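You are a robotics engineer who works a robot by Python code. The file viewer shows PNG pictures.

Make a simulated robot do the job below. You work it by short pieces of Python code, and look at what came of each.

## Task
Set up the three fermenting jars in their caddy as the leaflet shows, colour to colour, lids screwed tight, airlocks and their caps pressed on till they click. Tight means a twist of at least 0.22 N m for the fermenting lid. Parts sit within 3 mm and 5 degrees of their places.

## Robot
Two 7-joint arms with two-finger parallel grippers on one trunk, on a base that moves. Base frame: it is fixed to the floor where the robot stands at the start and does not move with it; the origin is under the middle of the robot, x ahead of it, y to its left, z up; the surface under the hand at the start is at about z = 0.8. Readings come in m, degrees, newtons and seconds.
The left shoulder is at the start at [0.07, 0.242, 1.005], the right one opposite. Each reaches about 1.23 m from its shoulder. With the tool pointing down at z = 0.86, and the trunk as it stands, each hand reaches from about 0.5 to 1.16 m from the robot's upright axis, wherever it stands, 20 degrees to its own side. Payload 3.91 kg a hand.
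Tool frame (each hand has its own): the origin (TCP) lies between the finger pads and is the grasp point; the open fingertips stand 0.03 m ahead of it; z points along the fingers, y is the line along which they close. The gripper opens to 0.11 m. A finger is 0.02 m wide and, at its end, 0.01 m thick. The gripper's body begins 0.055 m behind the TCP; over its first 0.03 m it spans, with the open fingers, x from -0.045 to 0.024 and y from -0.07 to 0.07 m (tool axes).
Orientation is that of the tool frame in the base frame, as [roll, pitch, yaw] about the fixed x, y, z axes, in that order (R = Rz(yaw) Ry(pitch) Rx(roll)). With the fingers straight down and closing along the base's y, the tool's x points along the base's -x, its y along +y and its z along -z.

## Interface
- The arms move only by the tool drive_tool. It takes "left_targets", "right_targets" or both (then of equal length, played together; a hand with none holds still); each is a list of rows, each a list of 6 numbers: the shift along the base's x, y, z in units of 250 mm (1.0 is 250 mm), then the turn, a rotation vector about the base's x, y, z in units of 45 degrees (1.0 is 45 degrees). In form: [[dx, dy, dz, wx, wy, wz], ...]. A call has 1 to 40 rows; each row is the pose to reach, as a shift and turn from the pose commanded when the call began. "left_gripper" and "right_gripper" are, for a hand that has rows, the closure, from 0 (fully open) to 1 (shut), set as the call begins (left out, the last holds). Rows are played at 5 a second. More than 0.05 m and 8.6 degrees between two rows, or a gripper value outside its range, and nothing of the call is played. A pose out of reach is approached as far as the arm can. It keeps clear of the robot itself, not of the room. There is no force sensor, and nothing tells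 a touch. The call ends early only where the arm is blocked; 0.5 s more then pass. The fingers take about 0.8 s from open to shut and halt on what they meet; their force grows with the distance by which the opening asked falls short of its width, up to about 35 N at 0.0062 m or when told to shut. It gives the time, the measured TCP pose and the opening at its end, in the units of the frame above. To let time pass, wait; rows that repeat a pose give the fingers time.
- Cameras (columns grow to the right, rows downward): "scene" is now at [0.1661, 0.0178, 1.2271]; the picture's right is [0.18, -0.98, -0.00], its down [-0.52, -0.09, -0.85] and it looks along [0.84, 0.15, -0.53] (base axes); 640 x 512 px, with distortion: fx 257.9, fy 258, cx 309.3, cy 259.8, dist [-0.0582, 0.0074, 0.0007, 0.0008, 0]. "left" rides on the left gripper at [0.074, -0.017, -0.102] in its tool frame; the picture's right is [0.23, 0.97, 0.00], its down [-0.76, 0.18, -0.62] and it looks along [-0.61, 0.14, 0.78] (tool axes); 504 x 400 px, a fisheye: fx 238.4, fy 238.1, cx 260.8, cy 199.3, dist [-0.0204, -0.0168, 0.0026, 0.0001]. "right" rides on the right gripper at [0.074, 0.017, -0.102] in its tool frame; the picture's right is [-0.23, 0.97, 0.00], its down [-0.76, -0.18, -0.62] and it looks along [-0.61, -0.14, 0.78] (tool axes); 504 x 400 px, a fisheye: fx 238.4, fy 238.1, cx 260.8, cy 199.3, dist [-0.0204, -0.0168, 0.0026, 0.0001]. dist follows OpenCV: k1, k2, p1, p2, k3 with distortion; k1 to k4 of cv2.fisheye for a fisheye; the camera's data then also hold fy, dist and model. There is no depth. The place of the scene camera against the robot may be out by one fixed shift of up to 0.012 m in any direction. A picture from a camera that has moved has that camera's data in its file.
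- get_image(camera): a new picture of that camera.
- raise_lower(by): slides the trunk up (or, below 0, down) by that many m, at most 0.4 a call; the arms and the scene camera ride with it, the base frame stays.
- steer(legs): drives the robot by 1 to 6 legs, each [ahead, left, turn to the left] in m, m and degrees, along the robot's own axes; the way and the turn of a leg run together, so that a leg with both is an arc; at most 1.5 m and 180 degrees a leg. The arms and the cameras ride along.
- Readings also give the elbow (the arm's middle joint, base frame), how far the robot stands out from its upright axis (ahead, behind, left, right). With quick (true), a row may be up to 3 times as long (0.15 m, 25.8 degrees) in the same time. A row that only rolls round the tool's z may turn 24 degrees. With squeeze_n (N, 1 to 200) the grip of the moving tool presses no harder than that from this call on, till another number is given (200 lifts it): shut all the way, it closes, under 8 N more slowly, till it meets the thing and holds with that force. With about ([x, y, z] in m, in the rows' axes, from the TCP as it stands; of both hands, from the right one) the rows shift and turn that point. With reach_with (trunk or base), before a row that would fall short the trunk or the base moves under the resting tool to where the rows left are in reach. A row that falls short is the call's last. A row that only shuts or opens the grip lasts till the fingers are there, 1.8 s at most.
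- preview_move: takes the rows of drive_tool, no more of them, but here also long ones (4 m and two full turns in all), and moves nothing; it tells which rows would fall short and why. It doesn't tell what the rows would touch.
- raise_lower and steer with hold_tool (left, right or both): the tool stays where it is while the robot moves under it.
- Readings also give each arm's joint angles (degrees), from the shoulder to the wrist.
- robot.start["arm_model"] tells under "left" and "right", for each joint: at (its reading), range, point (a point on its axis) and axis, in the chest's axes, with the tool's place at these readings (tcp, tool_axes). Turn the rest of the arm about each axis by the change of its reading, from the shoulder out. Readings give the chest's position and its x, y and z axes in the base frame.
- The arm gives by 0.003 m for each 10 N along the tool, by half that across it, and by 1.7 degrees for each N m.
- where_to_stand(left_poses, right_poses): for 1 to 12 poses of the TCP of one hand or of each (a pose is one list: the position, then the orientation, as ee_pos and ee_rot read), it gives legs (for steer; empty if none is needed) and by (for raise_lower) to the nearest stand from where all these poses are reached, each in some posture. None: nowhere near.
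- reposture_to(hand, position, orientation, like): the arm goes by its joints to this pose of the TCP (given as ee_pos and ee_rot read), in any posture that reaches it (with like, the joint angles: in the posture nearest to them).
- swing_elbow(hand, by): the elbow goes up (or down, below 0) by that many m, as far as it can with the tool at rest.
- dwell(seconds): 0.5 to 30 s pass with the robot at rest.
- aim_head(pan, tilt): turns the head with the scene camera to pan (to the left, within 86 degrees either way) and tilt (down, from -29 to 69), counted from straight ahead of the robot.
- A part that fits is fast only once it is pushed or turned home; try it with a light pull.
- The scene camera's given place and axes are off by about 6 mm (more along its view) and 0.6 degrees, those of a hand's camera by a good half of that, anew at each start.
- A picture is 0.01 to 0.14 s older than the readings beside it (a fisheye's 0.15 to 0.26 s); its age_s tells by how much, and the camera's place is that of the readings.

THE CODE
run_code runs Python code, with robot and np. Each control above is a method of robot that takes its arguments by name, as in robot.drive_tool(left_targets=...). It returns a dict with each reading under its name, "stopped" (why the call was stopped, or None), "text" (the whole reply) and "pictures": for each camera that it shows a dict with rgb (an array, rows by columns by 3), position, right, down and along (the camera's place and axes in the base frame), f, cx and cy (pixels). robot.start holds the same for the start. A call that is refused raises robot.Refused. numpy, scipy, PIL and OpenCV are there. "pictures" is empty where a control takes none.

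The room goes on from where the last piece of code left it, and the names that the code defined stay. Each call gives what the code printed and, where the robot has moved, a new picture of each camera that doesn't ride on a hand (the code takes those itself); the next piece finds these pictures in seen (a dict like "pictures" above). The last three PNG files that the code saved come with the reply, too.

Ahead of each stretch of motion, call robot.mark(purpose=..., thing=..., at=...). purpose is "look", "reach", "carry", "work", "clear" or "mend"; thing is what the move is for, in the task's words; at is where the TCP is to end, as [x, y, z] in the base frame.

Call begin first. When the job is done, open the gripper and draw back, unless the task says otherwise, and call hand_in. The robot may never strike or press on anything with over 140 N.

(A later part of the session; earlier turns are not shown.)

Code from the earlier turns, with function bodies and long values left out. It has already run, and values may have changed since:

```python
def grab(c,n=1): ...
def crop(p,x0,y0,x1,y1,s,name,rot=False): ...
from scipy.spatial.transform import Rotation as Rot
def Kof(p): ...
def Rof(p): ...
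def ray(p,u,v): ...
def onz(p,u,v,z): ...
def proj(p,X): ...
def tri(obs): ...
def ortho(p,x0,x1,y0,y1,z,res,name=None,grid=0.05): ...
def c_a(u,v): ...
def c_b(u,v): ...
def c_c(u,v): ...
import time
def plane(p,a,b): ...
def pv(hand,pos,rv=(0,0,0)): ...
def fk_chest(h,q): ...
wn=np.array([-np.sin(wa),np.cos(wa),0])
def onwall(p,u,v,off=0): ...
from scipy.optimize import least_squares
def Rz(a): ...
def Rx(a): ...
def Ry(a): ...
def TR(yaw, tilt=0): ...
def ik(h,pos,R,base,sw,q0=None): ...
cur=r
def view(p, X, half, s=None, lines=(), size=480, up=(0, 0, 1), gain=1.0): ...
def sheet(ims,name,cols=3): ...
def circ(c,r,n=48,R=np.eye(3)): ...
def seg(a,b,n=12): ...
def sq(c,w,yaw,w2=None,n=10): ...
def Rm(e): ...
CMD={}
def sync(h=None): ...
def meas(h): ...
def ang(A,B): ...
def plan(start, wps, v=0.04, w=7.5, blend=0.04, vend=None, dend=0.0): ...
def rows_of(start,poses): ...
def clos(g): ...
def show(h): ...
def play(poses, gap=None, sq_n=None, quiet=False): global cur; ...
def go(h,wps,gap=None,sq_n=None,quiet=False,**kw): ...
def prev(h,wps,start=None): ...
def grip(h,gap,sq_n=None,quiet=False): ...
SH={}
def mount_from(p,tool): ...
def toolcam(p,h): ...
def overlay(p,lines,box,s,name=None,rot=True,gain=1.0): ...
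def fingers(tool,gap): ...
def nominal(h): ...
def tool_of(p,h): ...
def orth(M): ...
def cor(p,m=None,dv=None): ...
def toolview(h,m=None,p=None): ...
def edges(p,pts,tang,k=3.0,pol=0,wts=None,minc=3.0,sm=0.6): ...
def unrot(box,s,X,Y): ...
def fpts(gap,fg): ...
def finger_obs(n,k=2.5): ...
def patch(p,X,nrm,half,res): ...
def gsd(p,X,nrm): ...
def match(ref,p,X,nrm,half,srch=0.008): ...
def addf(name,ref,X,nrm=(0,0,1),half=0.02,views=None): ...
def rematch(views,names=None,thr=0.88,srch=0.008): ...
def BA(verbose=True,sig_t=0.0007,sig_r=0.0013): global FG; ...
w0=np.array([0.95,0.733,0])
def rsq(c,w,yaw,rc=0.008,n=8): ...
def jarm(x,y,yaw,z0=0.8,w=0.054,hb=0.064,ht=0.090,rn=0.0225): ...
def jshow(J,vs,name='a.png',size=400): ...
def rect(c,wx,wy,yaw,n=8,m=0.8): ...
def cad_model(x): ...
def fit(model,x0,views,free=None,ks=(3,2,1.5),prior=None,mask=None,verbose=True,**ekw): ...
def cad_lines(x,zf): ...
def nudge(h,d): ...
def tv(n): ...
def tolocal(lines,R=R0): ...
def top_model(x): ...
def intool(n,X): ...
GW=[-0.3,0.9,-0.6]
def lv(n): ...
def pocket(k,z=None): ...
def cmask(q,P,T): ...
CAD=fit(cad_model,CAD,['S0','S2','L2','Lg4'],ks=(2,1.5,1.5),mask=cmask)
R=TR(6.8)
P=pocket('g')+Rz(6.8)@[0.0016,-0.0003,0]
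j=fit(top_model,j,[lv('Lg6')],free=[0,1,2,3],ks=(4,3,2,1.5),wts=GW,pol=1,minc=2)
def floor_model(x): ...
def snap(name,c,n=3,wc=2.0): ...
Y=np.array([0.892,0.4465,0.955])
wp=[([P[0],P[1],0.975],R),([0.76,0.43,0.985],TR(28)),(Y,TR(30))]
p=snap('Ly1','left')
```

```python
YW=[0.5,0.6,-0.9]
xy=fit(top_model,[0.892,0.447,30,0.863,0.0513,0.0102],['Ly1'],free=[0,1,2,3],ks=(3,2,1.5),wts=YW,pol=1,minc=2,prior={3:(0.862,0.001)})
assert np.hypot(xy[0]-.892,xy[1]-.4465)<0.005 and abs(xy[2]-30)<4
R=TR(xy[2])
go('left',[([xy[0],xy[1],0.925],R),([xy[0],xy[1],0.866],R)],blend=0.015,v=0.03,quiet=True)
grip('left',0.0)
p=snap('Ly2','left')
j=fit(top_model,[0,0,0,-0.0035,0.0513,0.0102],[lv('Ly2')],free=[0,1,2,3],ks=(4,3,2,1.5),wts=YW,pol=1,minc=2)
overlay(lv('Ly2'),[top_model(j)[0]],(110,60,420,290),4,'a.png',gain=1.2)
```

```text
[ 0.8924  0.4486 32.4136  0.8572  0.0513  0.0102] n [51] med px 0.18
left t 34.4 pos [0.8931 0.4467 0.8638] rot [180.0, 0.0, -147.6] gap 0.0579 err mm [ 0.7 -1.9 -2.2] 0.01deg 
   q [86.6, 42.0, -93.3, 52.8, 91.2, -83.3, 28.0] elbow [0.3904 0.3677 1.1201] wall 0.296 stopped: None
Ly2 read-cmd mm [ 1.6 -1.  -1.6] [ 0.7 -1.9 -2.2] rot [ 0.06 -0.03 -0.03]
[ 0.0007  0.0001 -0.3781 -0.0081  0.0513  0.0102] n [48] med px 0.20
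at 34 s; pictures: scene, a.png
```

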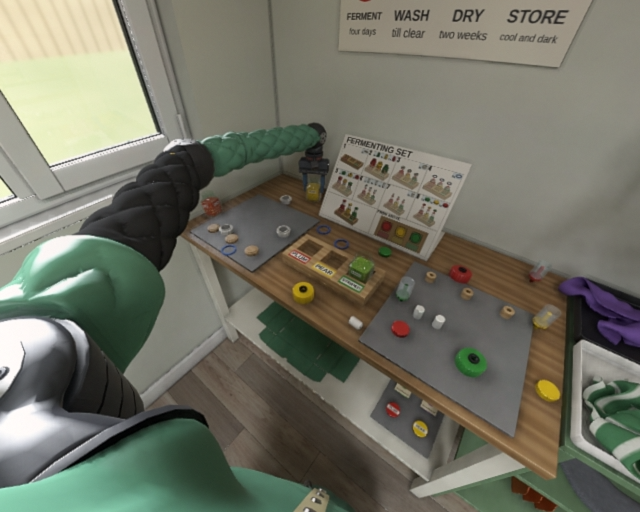

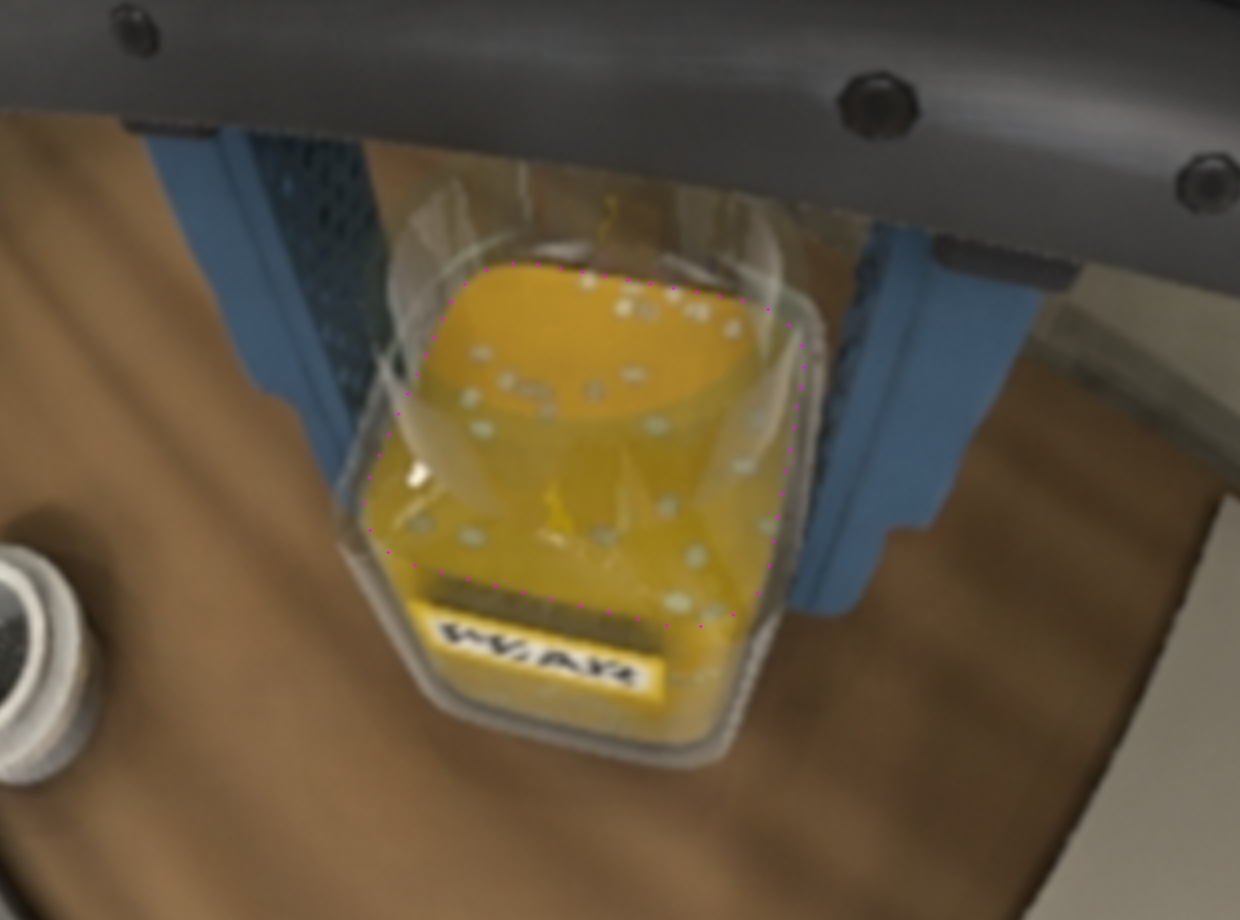

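```python
def sil_model(cam):
    # silhouette of the glass body: two upright edges and the front foot edge; x = cx,cy,yaw,zb,w,rc
    def m(x):
        cx,cy,yaw,zb,w,rc=x[:6]; Pp,Tt=rsq([cx,cy,0],w,yaw,rc,n=2); 
        dense=np.vstack([np.array([cx,cy,0])+(Rz(yaw+90*k)@np.stack([w/2-rc+rc*np.cos(a_),w/2-rc+rc*np.sin(a_),0*a_])).T for k in range(4)])
        d=dense[:,:2]-cam[:2]; c=np.array([cx,cy])-cam[:2]; an=np.arctan2(c[0]*d[:,1]-c[1]*d[:,0],d@c)
        P=[];T=[]
        for i,s in ((an.argmax(),-1),(an.argmin(),1)):
            for z in np.linspace(0.01,0.045,10): P.append([dense[i,0],dense[i,1],zb+z]); T.append([0,0,s])
        for t in np.linspace(-0.016,0.016,12): P.append(np.array([cx,cy,zb+0.003])+Rz(yaw)@[-w/2,t,0]); T.append(Rz(yaw)@[0,-1,0])
        return np.array(P),np.array(T,float)
    return m
a_=np.linspace(0,np.pi/2,60)
ims=[]
for n,zb in (('Lg3',-0.0655),('Lg4',-0.0655),('Ly2',-0.0645)):
    q=lv(n); m=sil_model(q['position']); x=[-0.0017,0.0002,0,zb,0.058,0.0135]
    ims.append(overlay(q,[m(x)[0]],(215,85,350,175),5.5,gain=1.3))
sheet(ims,'a.png',2)
```

```text
at 34 s; pictures: a.png
```

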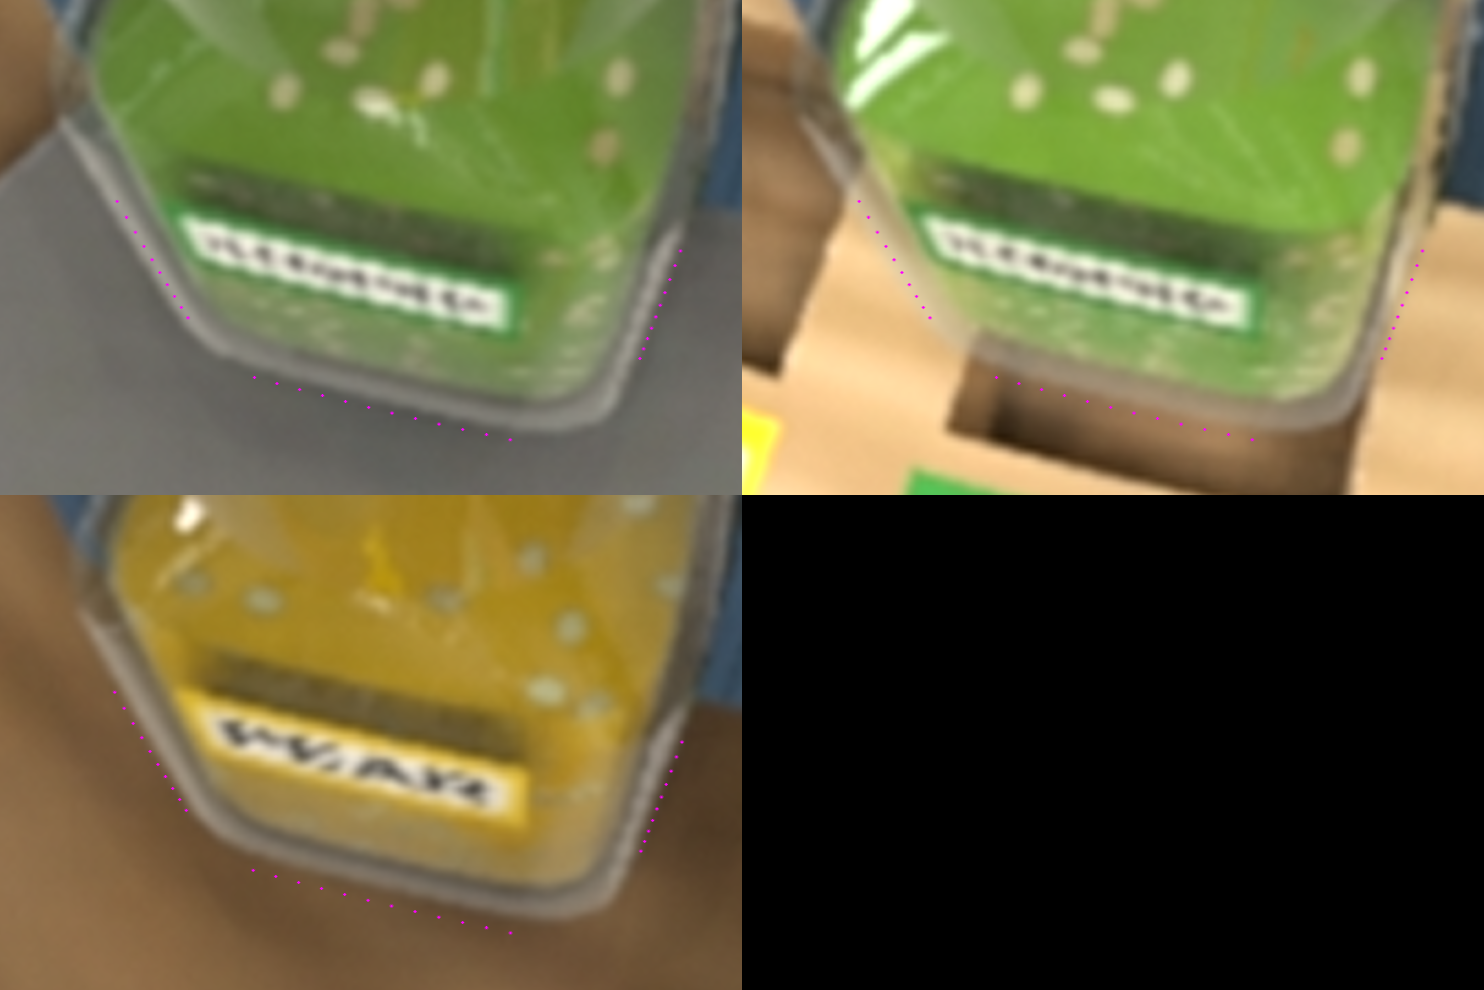

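```python
R=TR(6.8); c=CMD['left'][0]
P=pocket('y')+Rz(6.8)@[0.0002,-0.0002,0]
robot.mark(purpose='carry',thing='yellow jar',at=[P[0],P[1],0.877])
go('left',[(c+[0,0,0.03],CMD['left'][1]),([0.78,0.43,0.955],TR(25)),([P[0]+.01,P[1]+0.06,0.95],R),([P[0],P[1],0.918],R)],blend=[0.02,0.06,0.04])
p=snap('Ly3','left')
def cm1(q,P_,T_):
    uv=proj(q,P_); return ((uv[:,0]>350)|(uv[:,1]<95))&(uv[:,0]>215)
C=fit(cad_model,CAD,['Ly3'],free=[0,1,2,3],ks=(3,2,1.5),mask=cm1)
j=fit(top_model,j,[lv('Ly3')],free=[0,1,2,3],ks=(4,3,2,1.5),wts=YW,pol=1,minc=2)
overlay(cor('Ly3'),cad_lines(C,0.809),(60,0,504,300),3.2,'a.png',gain=1.1)
```

```text
left t 38.6 pos [0.6334 0.1078 0.9177] rot [-179.9, -0.2, -173.2] gap 0.0579 err mm [-0.5 -0.7 -0.3] 0.22deg 
   q [91.2, 58.3, -95.1, 120.2, 88.2, -85.9, 53.6] elbow [0.2555 0.4421 1.1476] wall 0.207 stopped: None
Ly3 read-cmd mm [ 0.2 -0.8 -0.2] [-0.5 -0.7 -0.3] rot [-0.04  0.14  0.09]
[0.6342 0.1092 7.0203 0.8375 0.0878 0.0598] n [25] med px 0.10
[ 0.0009  0.0002 -0.3833 -0.0083  0.0513  0.0102] n [46] med px 0.20
at 39 s; pictures: scene, a.png
```

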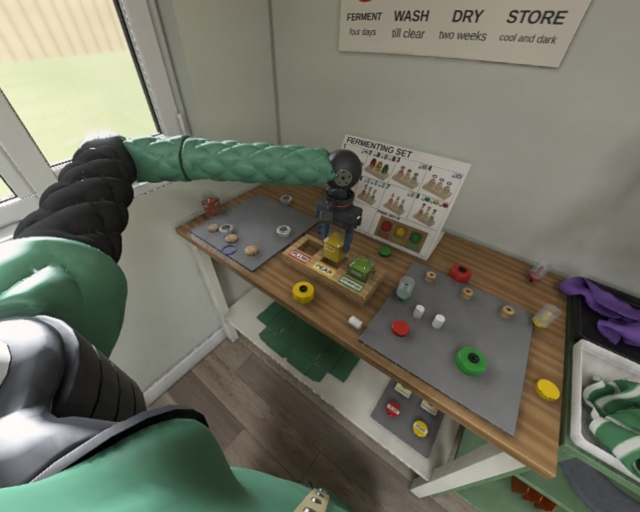

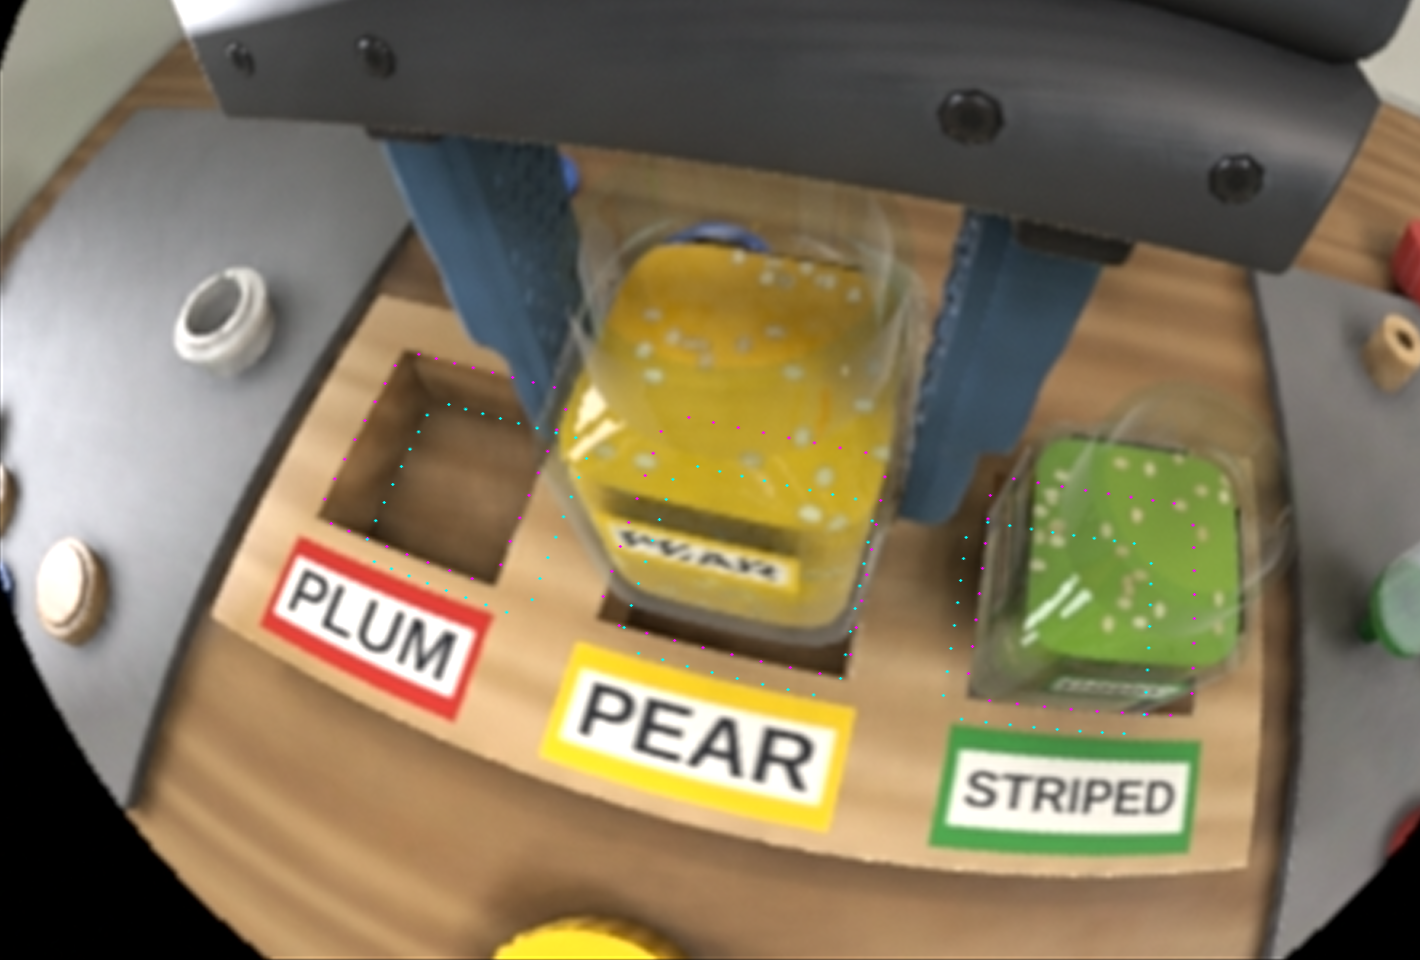

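```python
R=TR(7.0); P=np.array([C[0],C[1],0])*0.6+0.4*pocket('y',0)+Rz(6.8)@[0.0001,-0.0002,0]
go('left',[([P[0],P[1],0.908],R),([P[0],P[1],0.8775],R)],blend=0.004,v=0.007,vend=0.004,dend=0.004)
p=snap('Ly4','left')
j=fit(top_model,j,[lv('Ly4')],free=[0,1,2,3],ks=(4,3,2,1.5),wts=YW,pol=1,minc=2)
C=fit(cad_model,CAD,['Ly4'],free=[0,1,2,3],ks=(3,2,1.5),mask=lambda q,P_,T_: proj(q,P_)[:,0]>365)
overlay(cor('Ly4'),cad_lines(C,0.809),(60,0,504,300),3.2,'a.png',gain=1.0)
```

```text
left t 40.3 pos [0.6352 0.1079 0.877 ] rot [-180.0, -0.1, -173.2] gap 0.0579 err mm [ 1.1 -0.9 -0.5] 0.22deg 
   q [89.1, 58.0, -97.1, 119.6, 85.2, -83.1, 53.7] elbow [0.2577 0.4446 1.1347] wall 0.204 stopped: None
Ly4 read-cmd mm [-0.9 -0.1 -0.7] [ 1.1 -0.9 -0.5] rot [-0.03  0.06 -0.15]
[ 0.0008  0.0002 -0.2856 -0.0083  0.0513  0.0102] n [46] med px 0.20
[0.6334 0.1079 7.1458 0.8366 0.0878 0.0598] n [20] med px 0.04
at 40 s; pictures: scene, a.png
```

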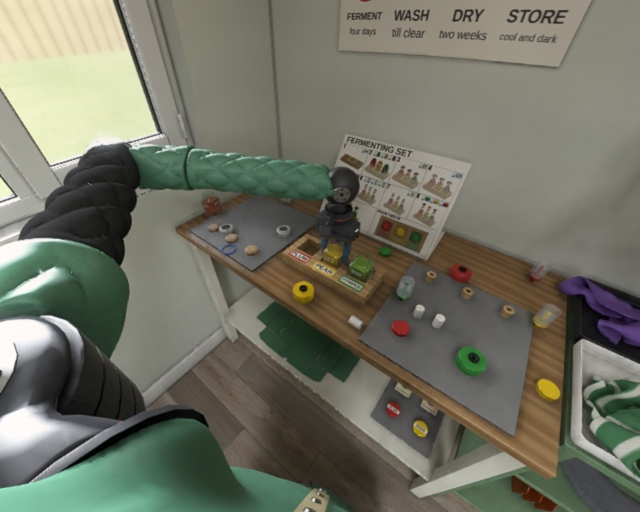

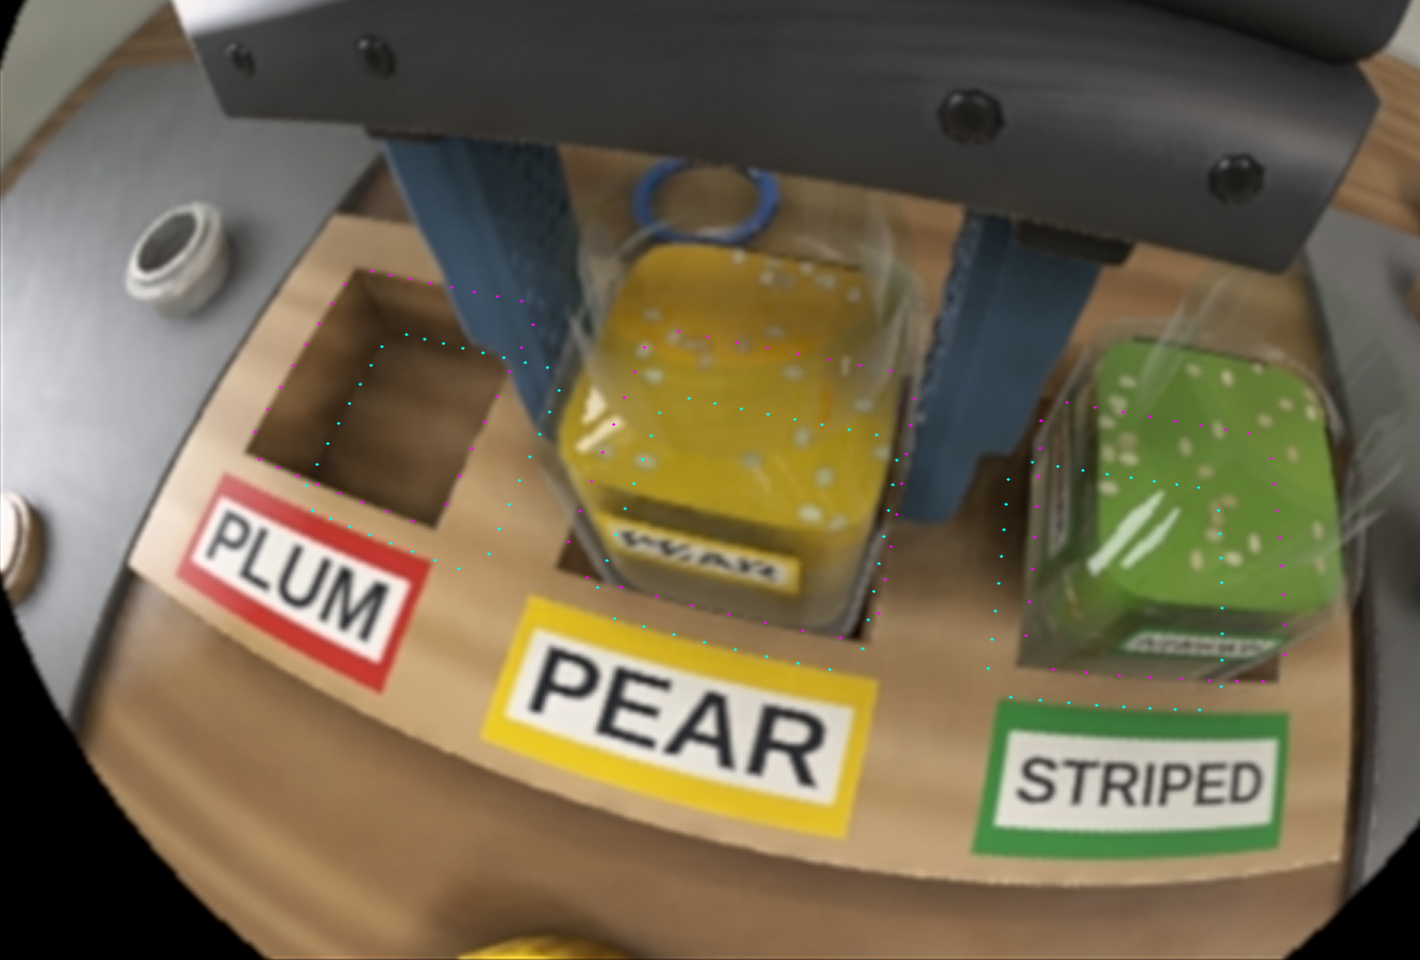

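```python
robot.mark(purpose='clear',thing='yellow jar',at=[P[0],P[1],0.96])
grip('left',0.069)
p=snap('Ly5','left')
j=fit(top_model,j,[lv('Ly5')],free=[0,1,2,3],ks=(4,3,2,1.5),wts=YW,pol=1,minc=2)
def un25(X,Y): return unrot((0,0,504,400),2.5,X,Y)
print(tri([(cor('S2'),216,162),(cor('Lg1'),*un25(137,540)),(cor('S0'),73,231)]),tri([(cor('S2'),209,158),(cor('Lg1'),*un25(105,502)),(cor('S0'),70,224)]))
def base_now():
    b=cur['robot x, y, heading']; return (b[0],b[1],b[2],cur['chest position'][2]-1.005)
RJ=np.array([0.5375,0.6405,0.80])
for nm,pp,RR in [('grasp',RJ+Rz(110)@[-0.013,0,0.063],TR(110,45)),('pre',RJ+Rz(110)@[-0.085,0,0.09],TR(110,45)),('place',pocket('r',0.872)+Rz(7)@[-0.013,0,0],TR(7,45))]:
    q,e,el,sw=ik('left',pp,RR,base_now(),5,cur['left_joint angles']); print(nm,q.round(),e,el,(w0-el)@wn)
prev('left',[([P[0],P[1],0.975],TR(7)),(RJ+Rz(110)@[-0.085,0,0.09],TR(110,45)),(RJ+Rz(110)@[-0.013,0,0.063],TR(110,45)),(pocket('r',0.95),TR(7,45)),(pocket('r',0.872)+Rz(7)@[-0.013,0,0],TR(7,45))])
sl=[seg([0.3,0.658,0.975],[0.62,0.695,0.975],30),(seg([0.3,0.618,0.975],[0.62,0.655,0.975],30),(0,255,255))]
sheet([view(cor(v),[0.57,0.67,0.93],0.15,lines=sl,size=480) for v in ('S0','S2','Lg1')],'a.png',3)
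```

```text
left t 40.8 pos [0.6347 0.108  0.8768] rot [-180.0, -0.1, -173.2] gap 0.0687 err mm [ 0.6 -0.8 -0.7] 0.22deg 
   q [89.0, 58.0, -97.1, 119.7, 85.1, -83.1, 53.7] elbow [0.2577 0.4446 1.1347] wall 0.204 stopped: None
Ly5 read-cmd mm [-1.4 -0.1 -1. ] [ 0.6 -0.8 -0.7] rot [-0.02  0.05 -0.15]
[ 0.0008  0.0001 -0.3013 -0.0084  0.0513  0.0102] n [49] med px 0.19
(array([0.6289, 0.7107, 0.9566]), [0.0015, 0.0022, 0.003]) (array([0.6231, 0.7186, 0.9735]), [0.0125, 0.0027, 0.0107])
grasp [ 74.  75. -86.  91.  44. -97. 113.] 2.0048189122280433e-15 [0.098  0.4752 1.0965] 0.1550727368220737
pre [  81.   73.  -92.   96.   47. -103.  118.] 5.094497739689429e-14 [0.1213 0.4745 1.1121] 0.15860918773886826
place [ 77.  76. -94. 131.  36. -54.  66.] 7.191385541950482e-11 [0.0868 0.4763 1.1024] 0.15273289695700226
every row is in reach
at 41 s; pictures: scene, a.png
```

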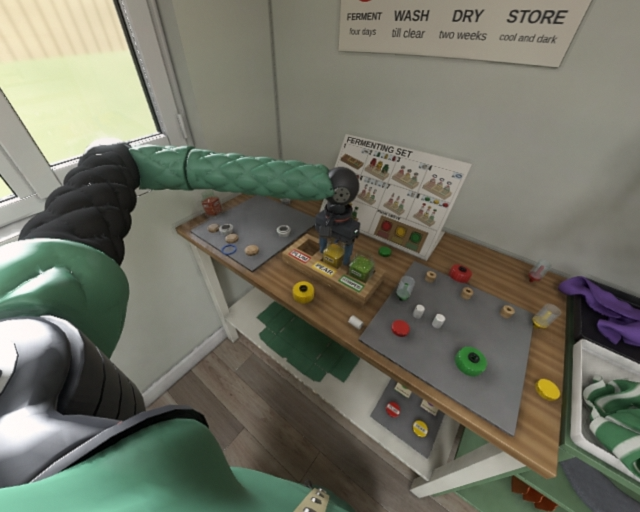

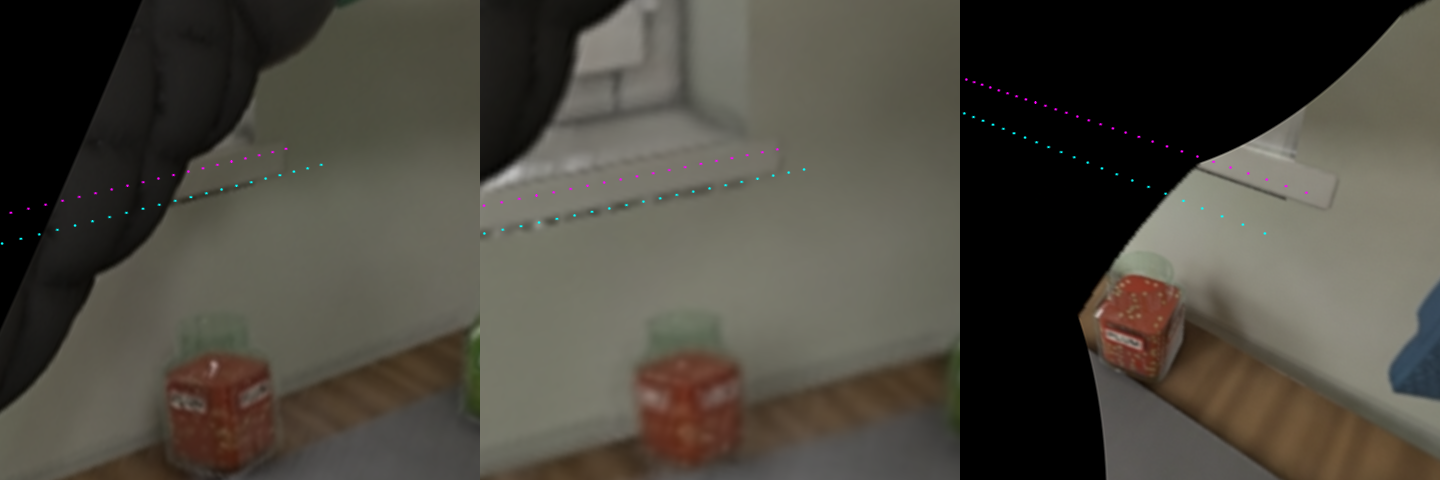

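```python
w0=np.array([0.95,0.742,0])
Rr=TR(110,30); G=RJ+Rz(110)@[-0.010,0,0.066]; pre=G-Rr[:,2]*0.085
robot.mark(purpose='reach',thing='red jar',at=list(G))
c=CMD['left'][0]
go('left',[(c+[0,0,0.085],CMD['left'][1]),([0.575,0.50,0.965],TR(105,28)),(pre,Rr)],blend=[0.03,0.06])
p=snap('Lr1','left')
RW=[0.9,-0.6,-0.3]
overlay(cor('Lr1'),jarm(RJ[0],RJ[1],20,.80,w=.058,hb=.060,ht=.088),(110,20,420,280),4,'a.png',gain=1.2)
```

```text
left t 46.2 pos [0.5549 0.5909 0.9373] rot [-179.9, 30.2, -70.1] gap 0.0687 err mm [-0.6 -0.3 -2.3] 0.26deg 
   q [92.9, 77.3, -97.1, 94.4, 62.1, -96.4, 111.4] elbow [0.0772 0.4747 1.1475] wall 0.162 stopped: None
Lr1 read-cmd mm [-0.5  0.4 -2.3] [-0.6 -0.3 -2.3] rot [ 0.14 -0.06 -0.15]
at 46 s; pictures: scene, a.png
```

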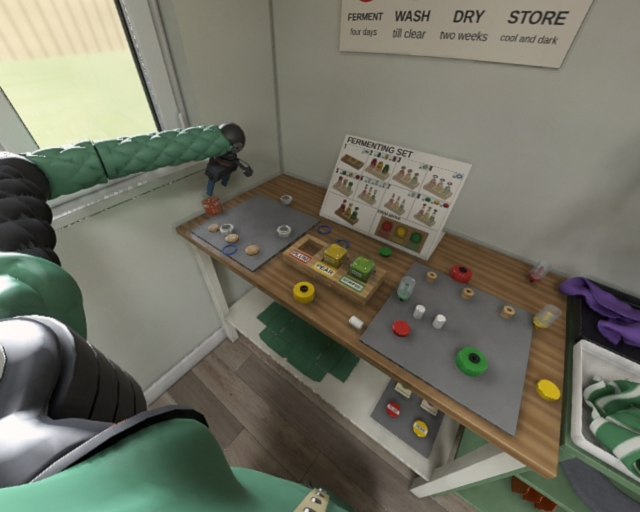

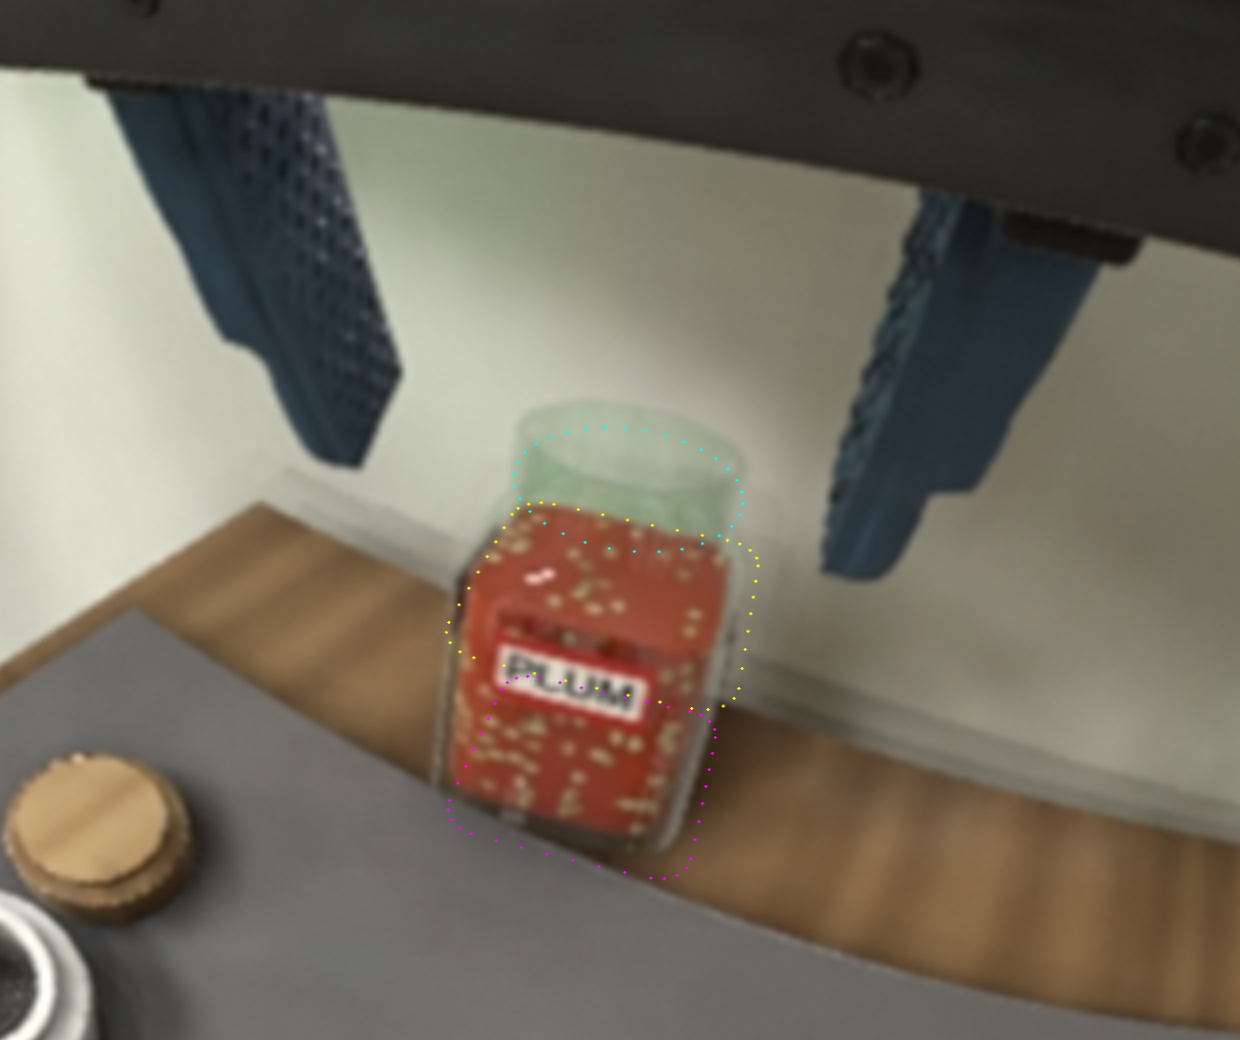

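```python
def circ_model(x,n=48):
    t=np.linspace(0,2*np.pi,n,endpoint=False)
    return np.stack([x[0]+x[3]*np.cos(t),x[1]+x[3]*np.sin(t),x[2]+0*t],1),np.stack([-np.sin(t),np.cos(t),0*t],1)
x0=[0.535,0.648,21,0.861,0.0513,0.0102]
xr=fit(top_model,x0,['Lr1','Lg1'],free=[0,1,2,3],ks=(4,3,2,1.5),wts=[0.9,-0.5,-0.4],pol=1,minc=1.5)
nk=fit(circ_model,[xr[0],xr[1],0.893,0.0235],['Lr1'],free=[2,3],ks=(2,1.5),minc=1)
L_=[top_model(xr)[0],(circ_model(nk)[0],(0,255,255)),(rsq([xr[0],xr[1],0.803],.058,xr[2],.0135)[0],(255,255,0))]
sheet([view(cor(v),[xr[0],xr[1],0.85],0.06,lines=L_,size=700,gain=1.3) for v in ('Lr1','Lg1')],'a.png',2)
```

```text
[ 0.5325  0.6462 18.6769  0.8617  0.0513  0.0102] n [26, 36] med px 0.29
[0.5325 0.6462 0.8925 0.0245] n [20] med px 0.40
at 46 s; pictures: a.png
```

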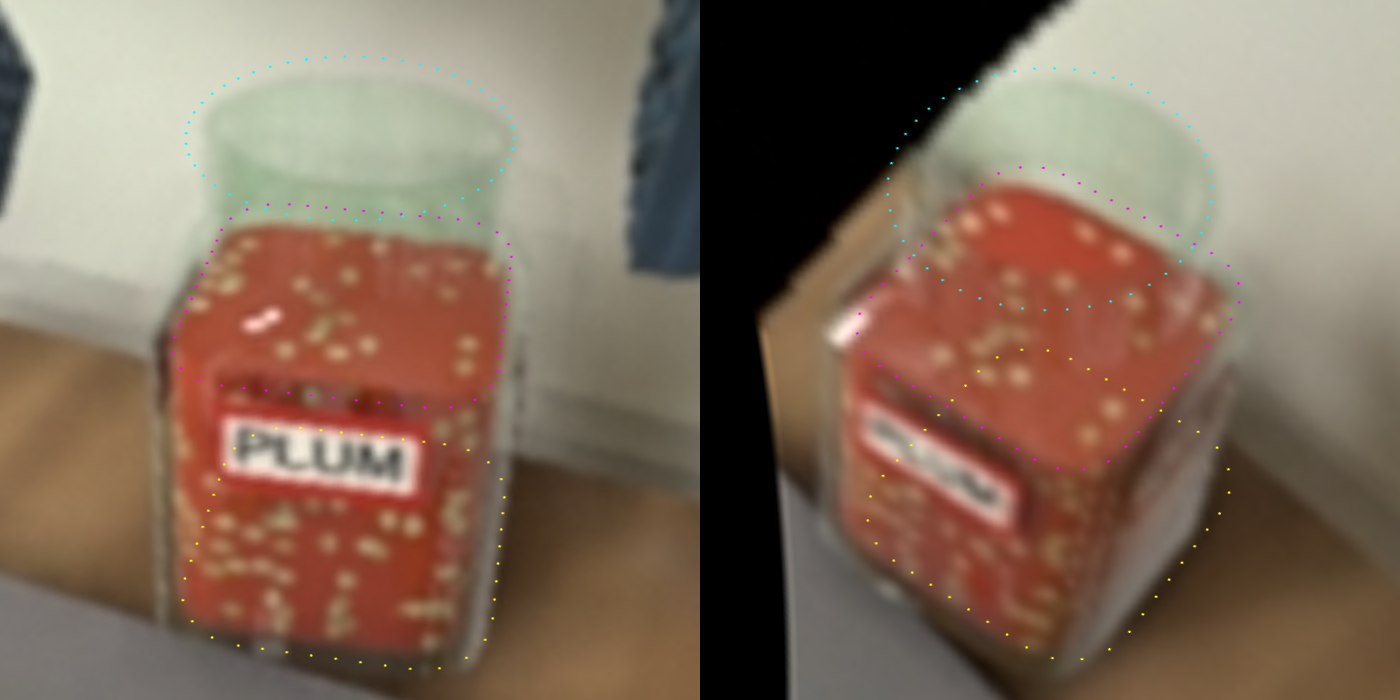

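```python
def jarR(x): return Rot.from_rotvec([x[4],x[5],0]).as_matrix()@Rz(x[2])
def jar6(cams,parts=('top','neck','side')):
    # x: cx,cy,yaw,cz(fill top),rx,ry,w,rc,hneck,rneck
    def m(x):
        R=jarR(x); c=np.array([x[0],x[1],x[3]]); P=[];T=[]
        a,b=rsq([0,0,0],x[6],0,x[7],n=10); P.append(a);T.append(b)
        a,b=circ_model([0,0,x[8],x[9]],40); P.append(a);T.append(b)
        w,rc=x[6],x[7]
        dense=np.vstack([(Rz(90*k)@np.stack([w/2-rc+rc*np.cos(a_),w/2-rc+rc*np.sin(a_),0*a_])).T for k in range(4)])
        for cam in cams:
            cl=R.T@(cam-c); d=dense[:,:2]-cl[:2]; cc=-cl[:2]; an=np.arctan2(cc[0]*d[:,1]-cc[1]*d[:,0],d@cc)
            for i,s in ((an.argmax(),-1),(an.argmin(),1)):
                zz=np.linspace(-0.05,-0.006,12); P.append(np.stack([zz*0+dense[i,0],zz*0+dense[i,1],zz],1)); T.append(np.tile([0,0,s],(12,1)))
        return c+np.vstack(P)@R.T,np.vstack(T)@R.T
    return m
def fitjar(x0,qs,free,ks=(4,3,2,1.5),wts=[0.9,-0.6,-0.3],prior=None,neck=True):
    x=np.array(x0,float); ms=[jar6([q['position']]) for q in qs]
    for k in ks:
        ob=[]
        for q,m in zip(qs,ms):
            P,T=m(x); e,n,ok,mg=edges(q,P,T,k=k,wts=wts,pol=1,minc=1.5)
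            e2,n2,ok2,mg2=edges(q,P[52:92],T[52:92],k=k,wts=[-0.6,0.9,-0.3],minc=0.25,sm=1.0); e[52:92]=e2; ok[52:92]=ok2&neck
            ob.append((e,n,ok))
        def f(z):
            y=x.copy(); y[free]=z
            r=[((proj(q,m(y)[0])-e)*n).sum(1)[ok]/0.3 for q,m,(e,n,ok) in zip(qs,ms,ob)]
            if prior: r.append([(y[i]-a)/s for i,(a,s) in prior.items()])
            return np.concatenate(r)
        r=least_squares(f,x[free],loss='cauchy',x_scale=[1.0 if i==2 else 0.01 if i in(4,5) else 0.001 for i in free]); x[free]=r.x
    print(np.round(x,4),'tilt',np.degrees(x[4:6]).round(2),[int(o[2].sum()) for o in ob],'med px %.2f'%(np.median(np.abs(r.fun))*0.3)); fitjar.ob=ob
    return x
qs=[cor('Lr1'),cor('Lg1')]
x6=fitjar([0.5325,0.6455,19,0.8605,-0.12,-0.015,0.0513,0.0102,0.031,0.0225],qs,[0,1,2,3,4,5,8,9])
sheet([view(q,[x6[0],x6[1],0.85],0.06,lines=[jar6([q['position']])(x6)[0]],size=700,gain=1.3) for q in qs],'a.png',2)
```

```text
[ 0.5331  0.6446 20.1645  0.8616 -0.15   -0.0129  0.0513  0.0102  0.0301  0.0237] tilt [-8.59 -0.74] [112, 101] med px 0.23
at 46 s; pictures: a.png
```

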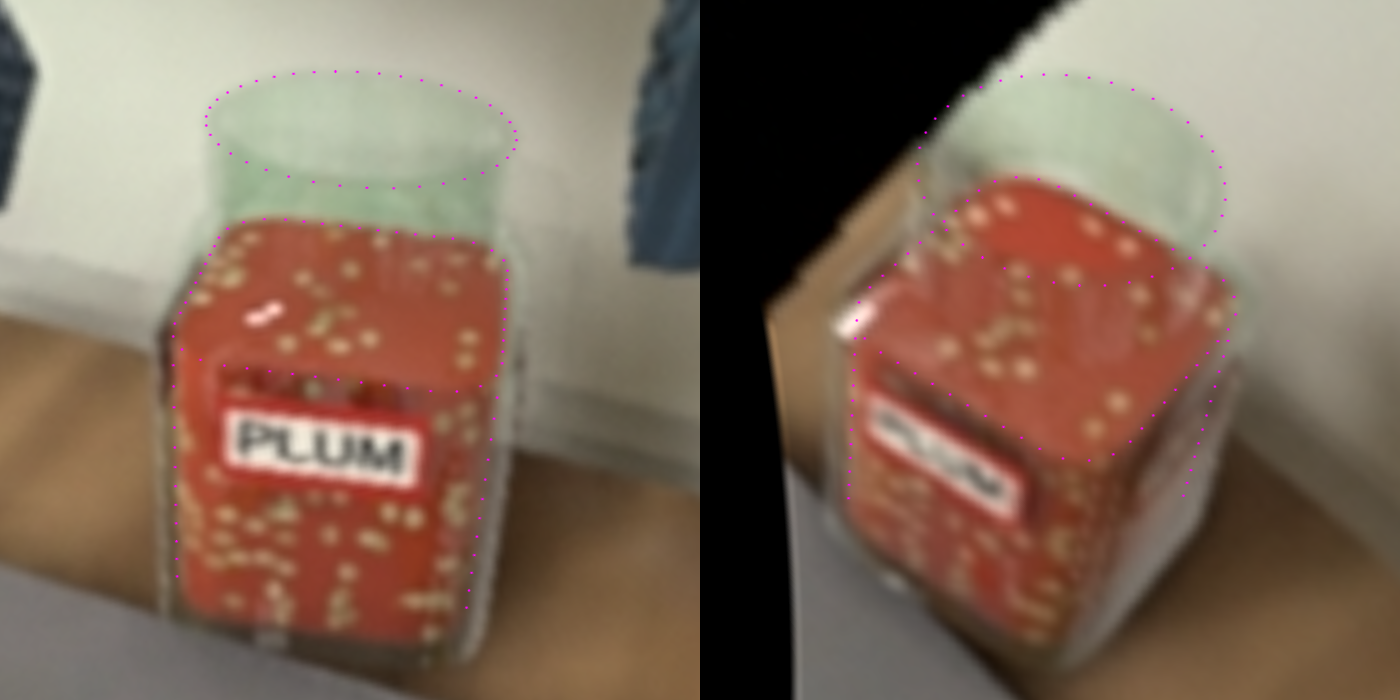

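```python
JR=jarR(x6)@Rz(90); Jc=np.array([x6[0],x6[1],x6[3]])
Rr=JR@TR(0,36.5); G=Jc+JR@[-0.012,0,0.005]
go('left',[(G-Rr[:,2]*0.055,Rr),(G,Rr)],gap=0.082,blend=0.02,v=0.022,quiet=True)
grip('left',0.0)
p=snap('Lr2','left')
q=cor('Lr2'); x7=fitjar(x6,[q],[0,1,2,3,4,5])
overlay(q,[jar6([q['position']])(x7)[0]],(130,50,400,300),4,'a.png',gain=1.3)
```

```text
left t 48.8 pos [0.5397 0.6324 0.8676] rot [177.3, 28.1, -71.4] gap 0.0578 err mm [ 2.5 -1.8 -0.7] 0.18deg 
   q [87.4, 77.2, -98.1, 88.5, 63.2, -89.6, 108.2] elbow [0.0801 0.4779 1.1324] wall 0.159 stopped: None
Lr2 read-cmd mm [ 0.3 -2.   0.1] [ 2.5 -1.8 -0.7] rot [-0.07  0.04 -0.12]
[ 0.5322  0.647  19.7423  0.8608 -0.1419 -0.013   0.0513  0.0102  0.0301  0.0237] tilt [-8.13 -0.74] [91] med px 0.22
at 49 s; pictures: scene, a.png
```

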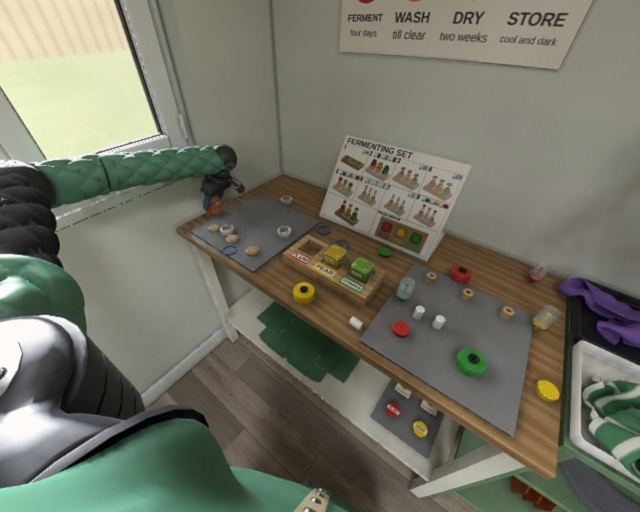

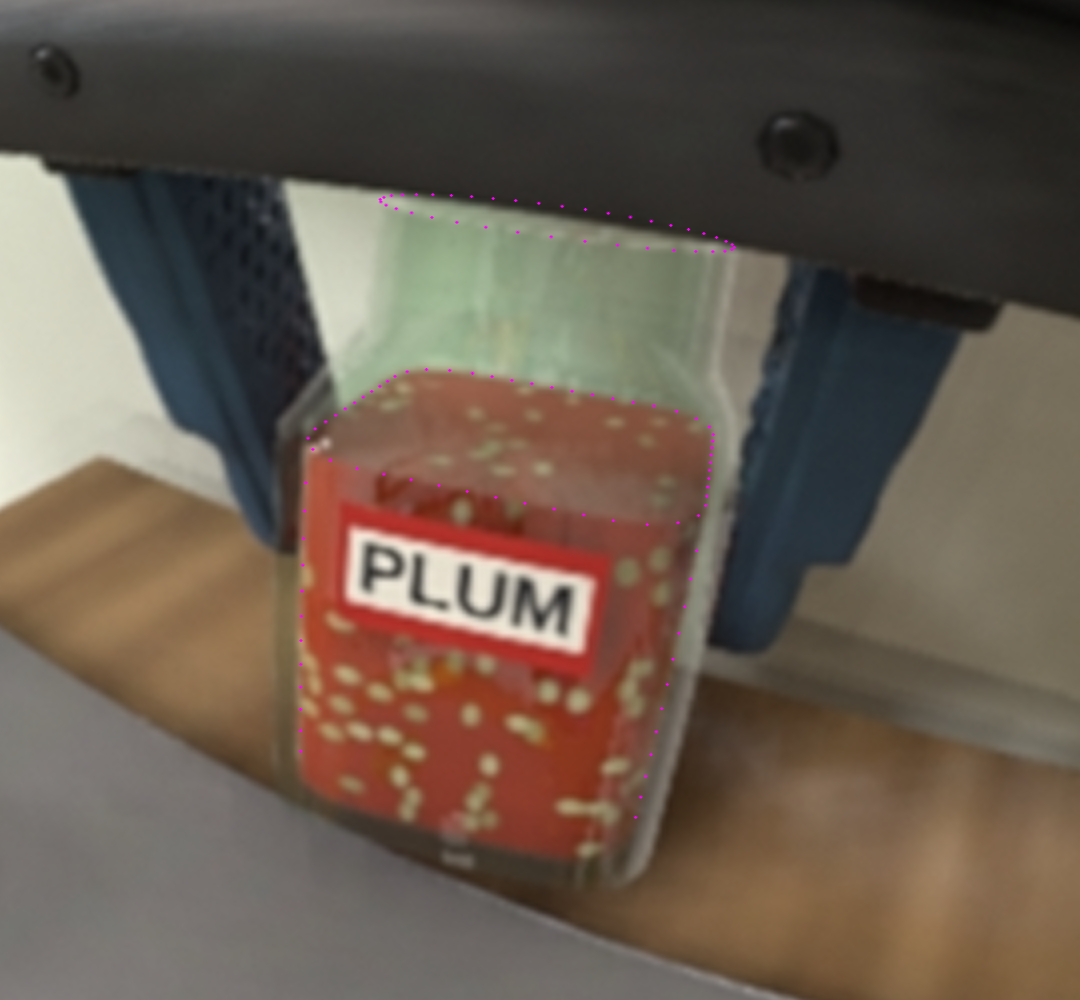

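```python
def lab_pts(c,R,w,h,d=0.029):
    # label on the face toward -x of frame R; c = jar axis at label height
    P=[];T=[]
    for t in np.linspace(-.85,.85,14):
        P+= [[-d,t*w/2,h/2],[-d,t*w/2,-h/2]]; T+=[[0,1,0],[0,-1,0]]
    for t in np.linspace(-.6,.6,8):
        P+= [[-d,w/2,t*h/2],[-d,-w/2,t*h/2]]; T+=[[0,0,-1],[0,0,1]]
    return np.array(c)+np.array(P)@R.T,np.array(T,float)@R.T
def labm(x): return lab_pts([x[0],x[1],x[3]],jarR(x),x[6],x[7])
ims=[]
for n,x0 in (('Lg3',[-0.0017,0.0002,0,-0.021,0,0,0.0255,0.0095]),('Lg4',[-0.0017,0.0002,0,-0.021,0,0,0.0255,0.0095]),('Ly2',[0.0003,0.0001,-0.3,-0.0245,0,0,0.0255,0.0095])):
    q=lv(n); x=fit(labm,x0,[q],free=[1,3,6,7],ks=(3,2,1.5,1),wts=[0,0,1],pol=1,minc=3,sm=0.4)
    ims.append(overlay(q,[labm(x)[0]],(230,100,330,160),7,gain=1.2))
xl=np.r_[Jc[:2]+(JR@[0,0,-0.017])[:2],x6[2]+90,Jc[2]-0.017,x6[4:6],0.0255,0.0095]
xl2=fit(labm,xl,['Lr1','Lr2'],free=[0,1,3,6,7],ks=(4,3,2,1.5,1),wts=[0,0,1],pol=1,minc=3,sm=0.4)
ims.append(overlay(cor('Lr2'),[labm(xl2)[0]],(230,120,330,180),7,gain=1.2)); sheet(ims,'a.png',2)
print(xl)
```

```text
[-0.0017  0.0007  0.      0.0153  0.      0.      0.0248 -0.0631] n [20] med px 0.16
[-0.0017  0.0007  0.      0.0161  0.      0.      0.025  -0.0645] n [17] med px 0.11
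[ 0.0003  0.0085 -0.3    -0.0212  0.      0.      0.0116  0.0054] n [31] med px 0.18
[  0.5321   0.6429 110.1645   0.8428  -0.15    -0.0129   0.0268   0.0096] n [21, 21] med px 0.22
[  0.5333   0.642  110.1645   0.8446  -0.15    -0.0129   0.0255   0.0095]
at 49 s; pictures: a.png
```

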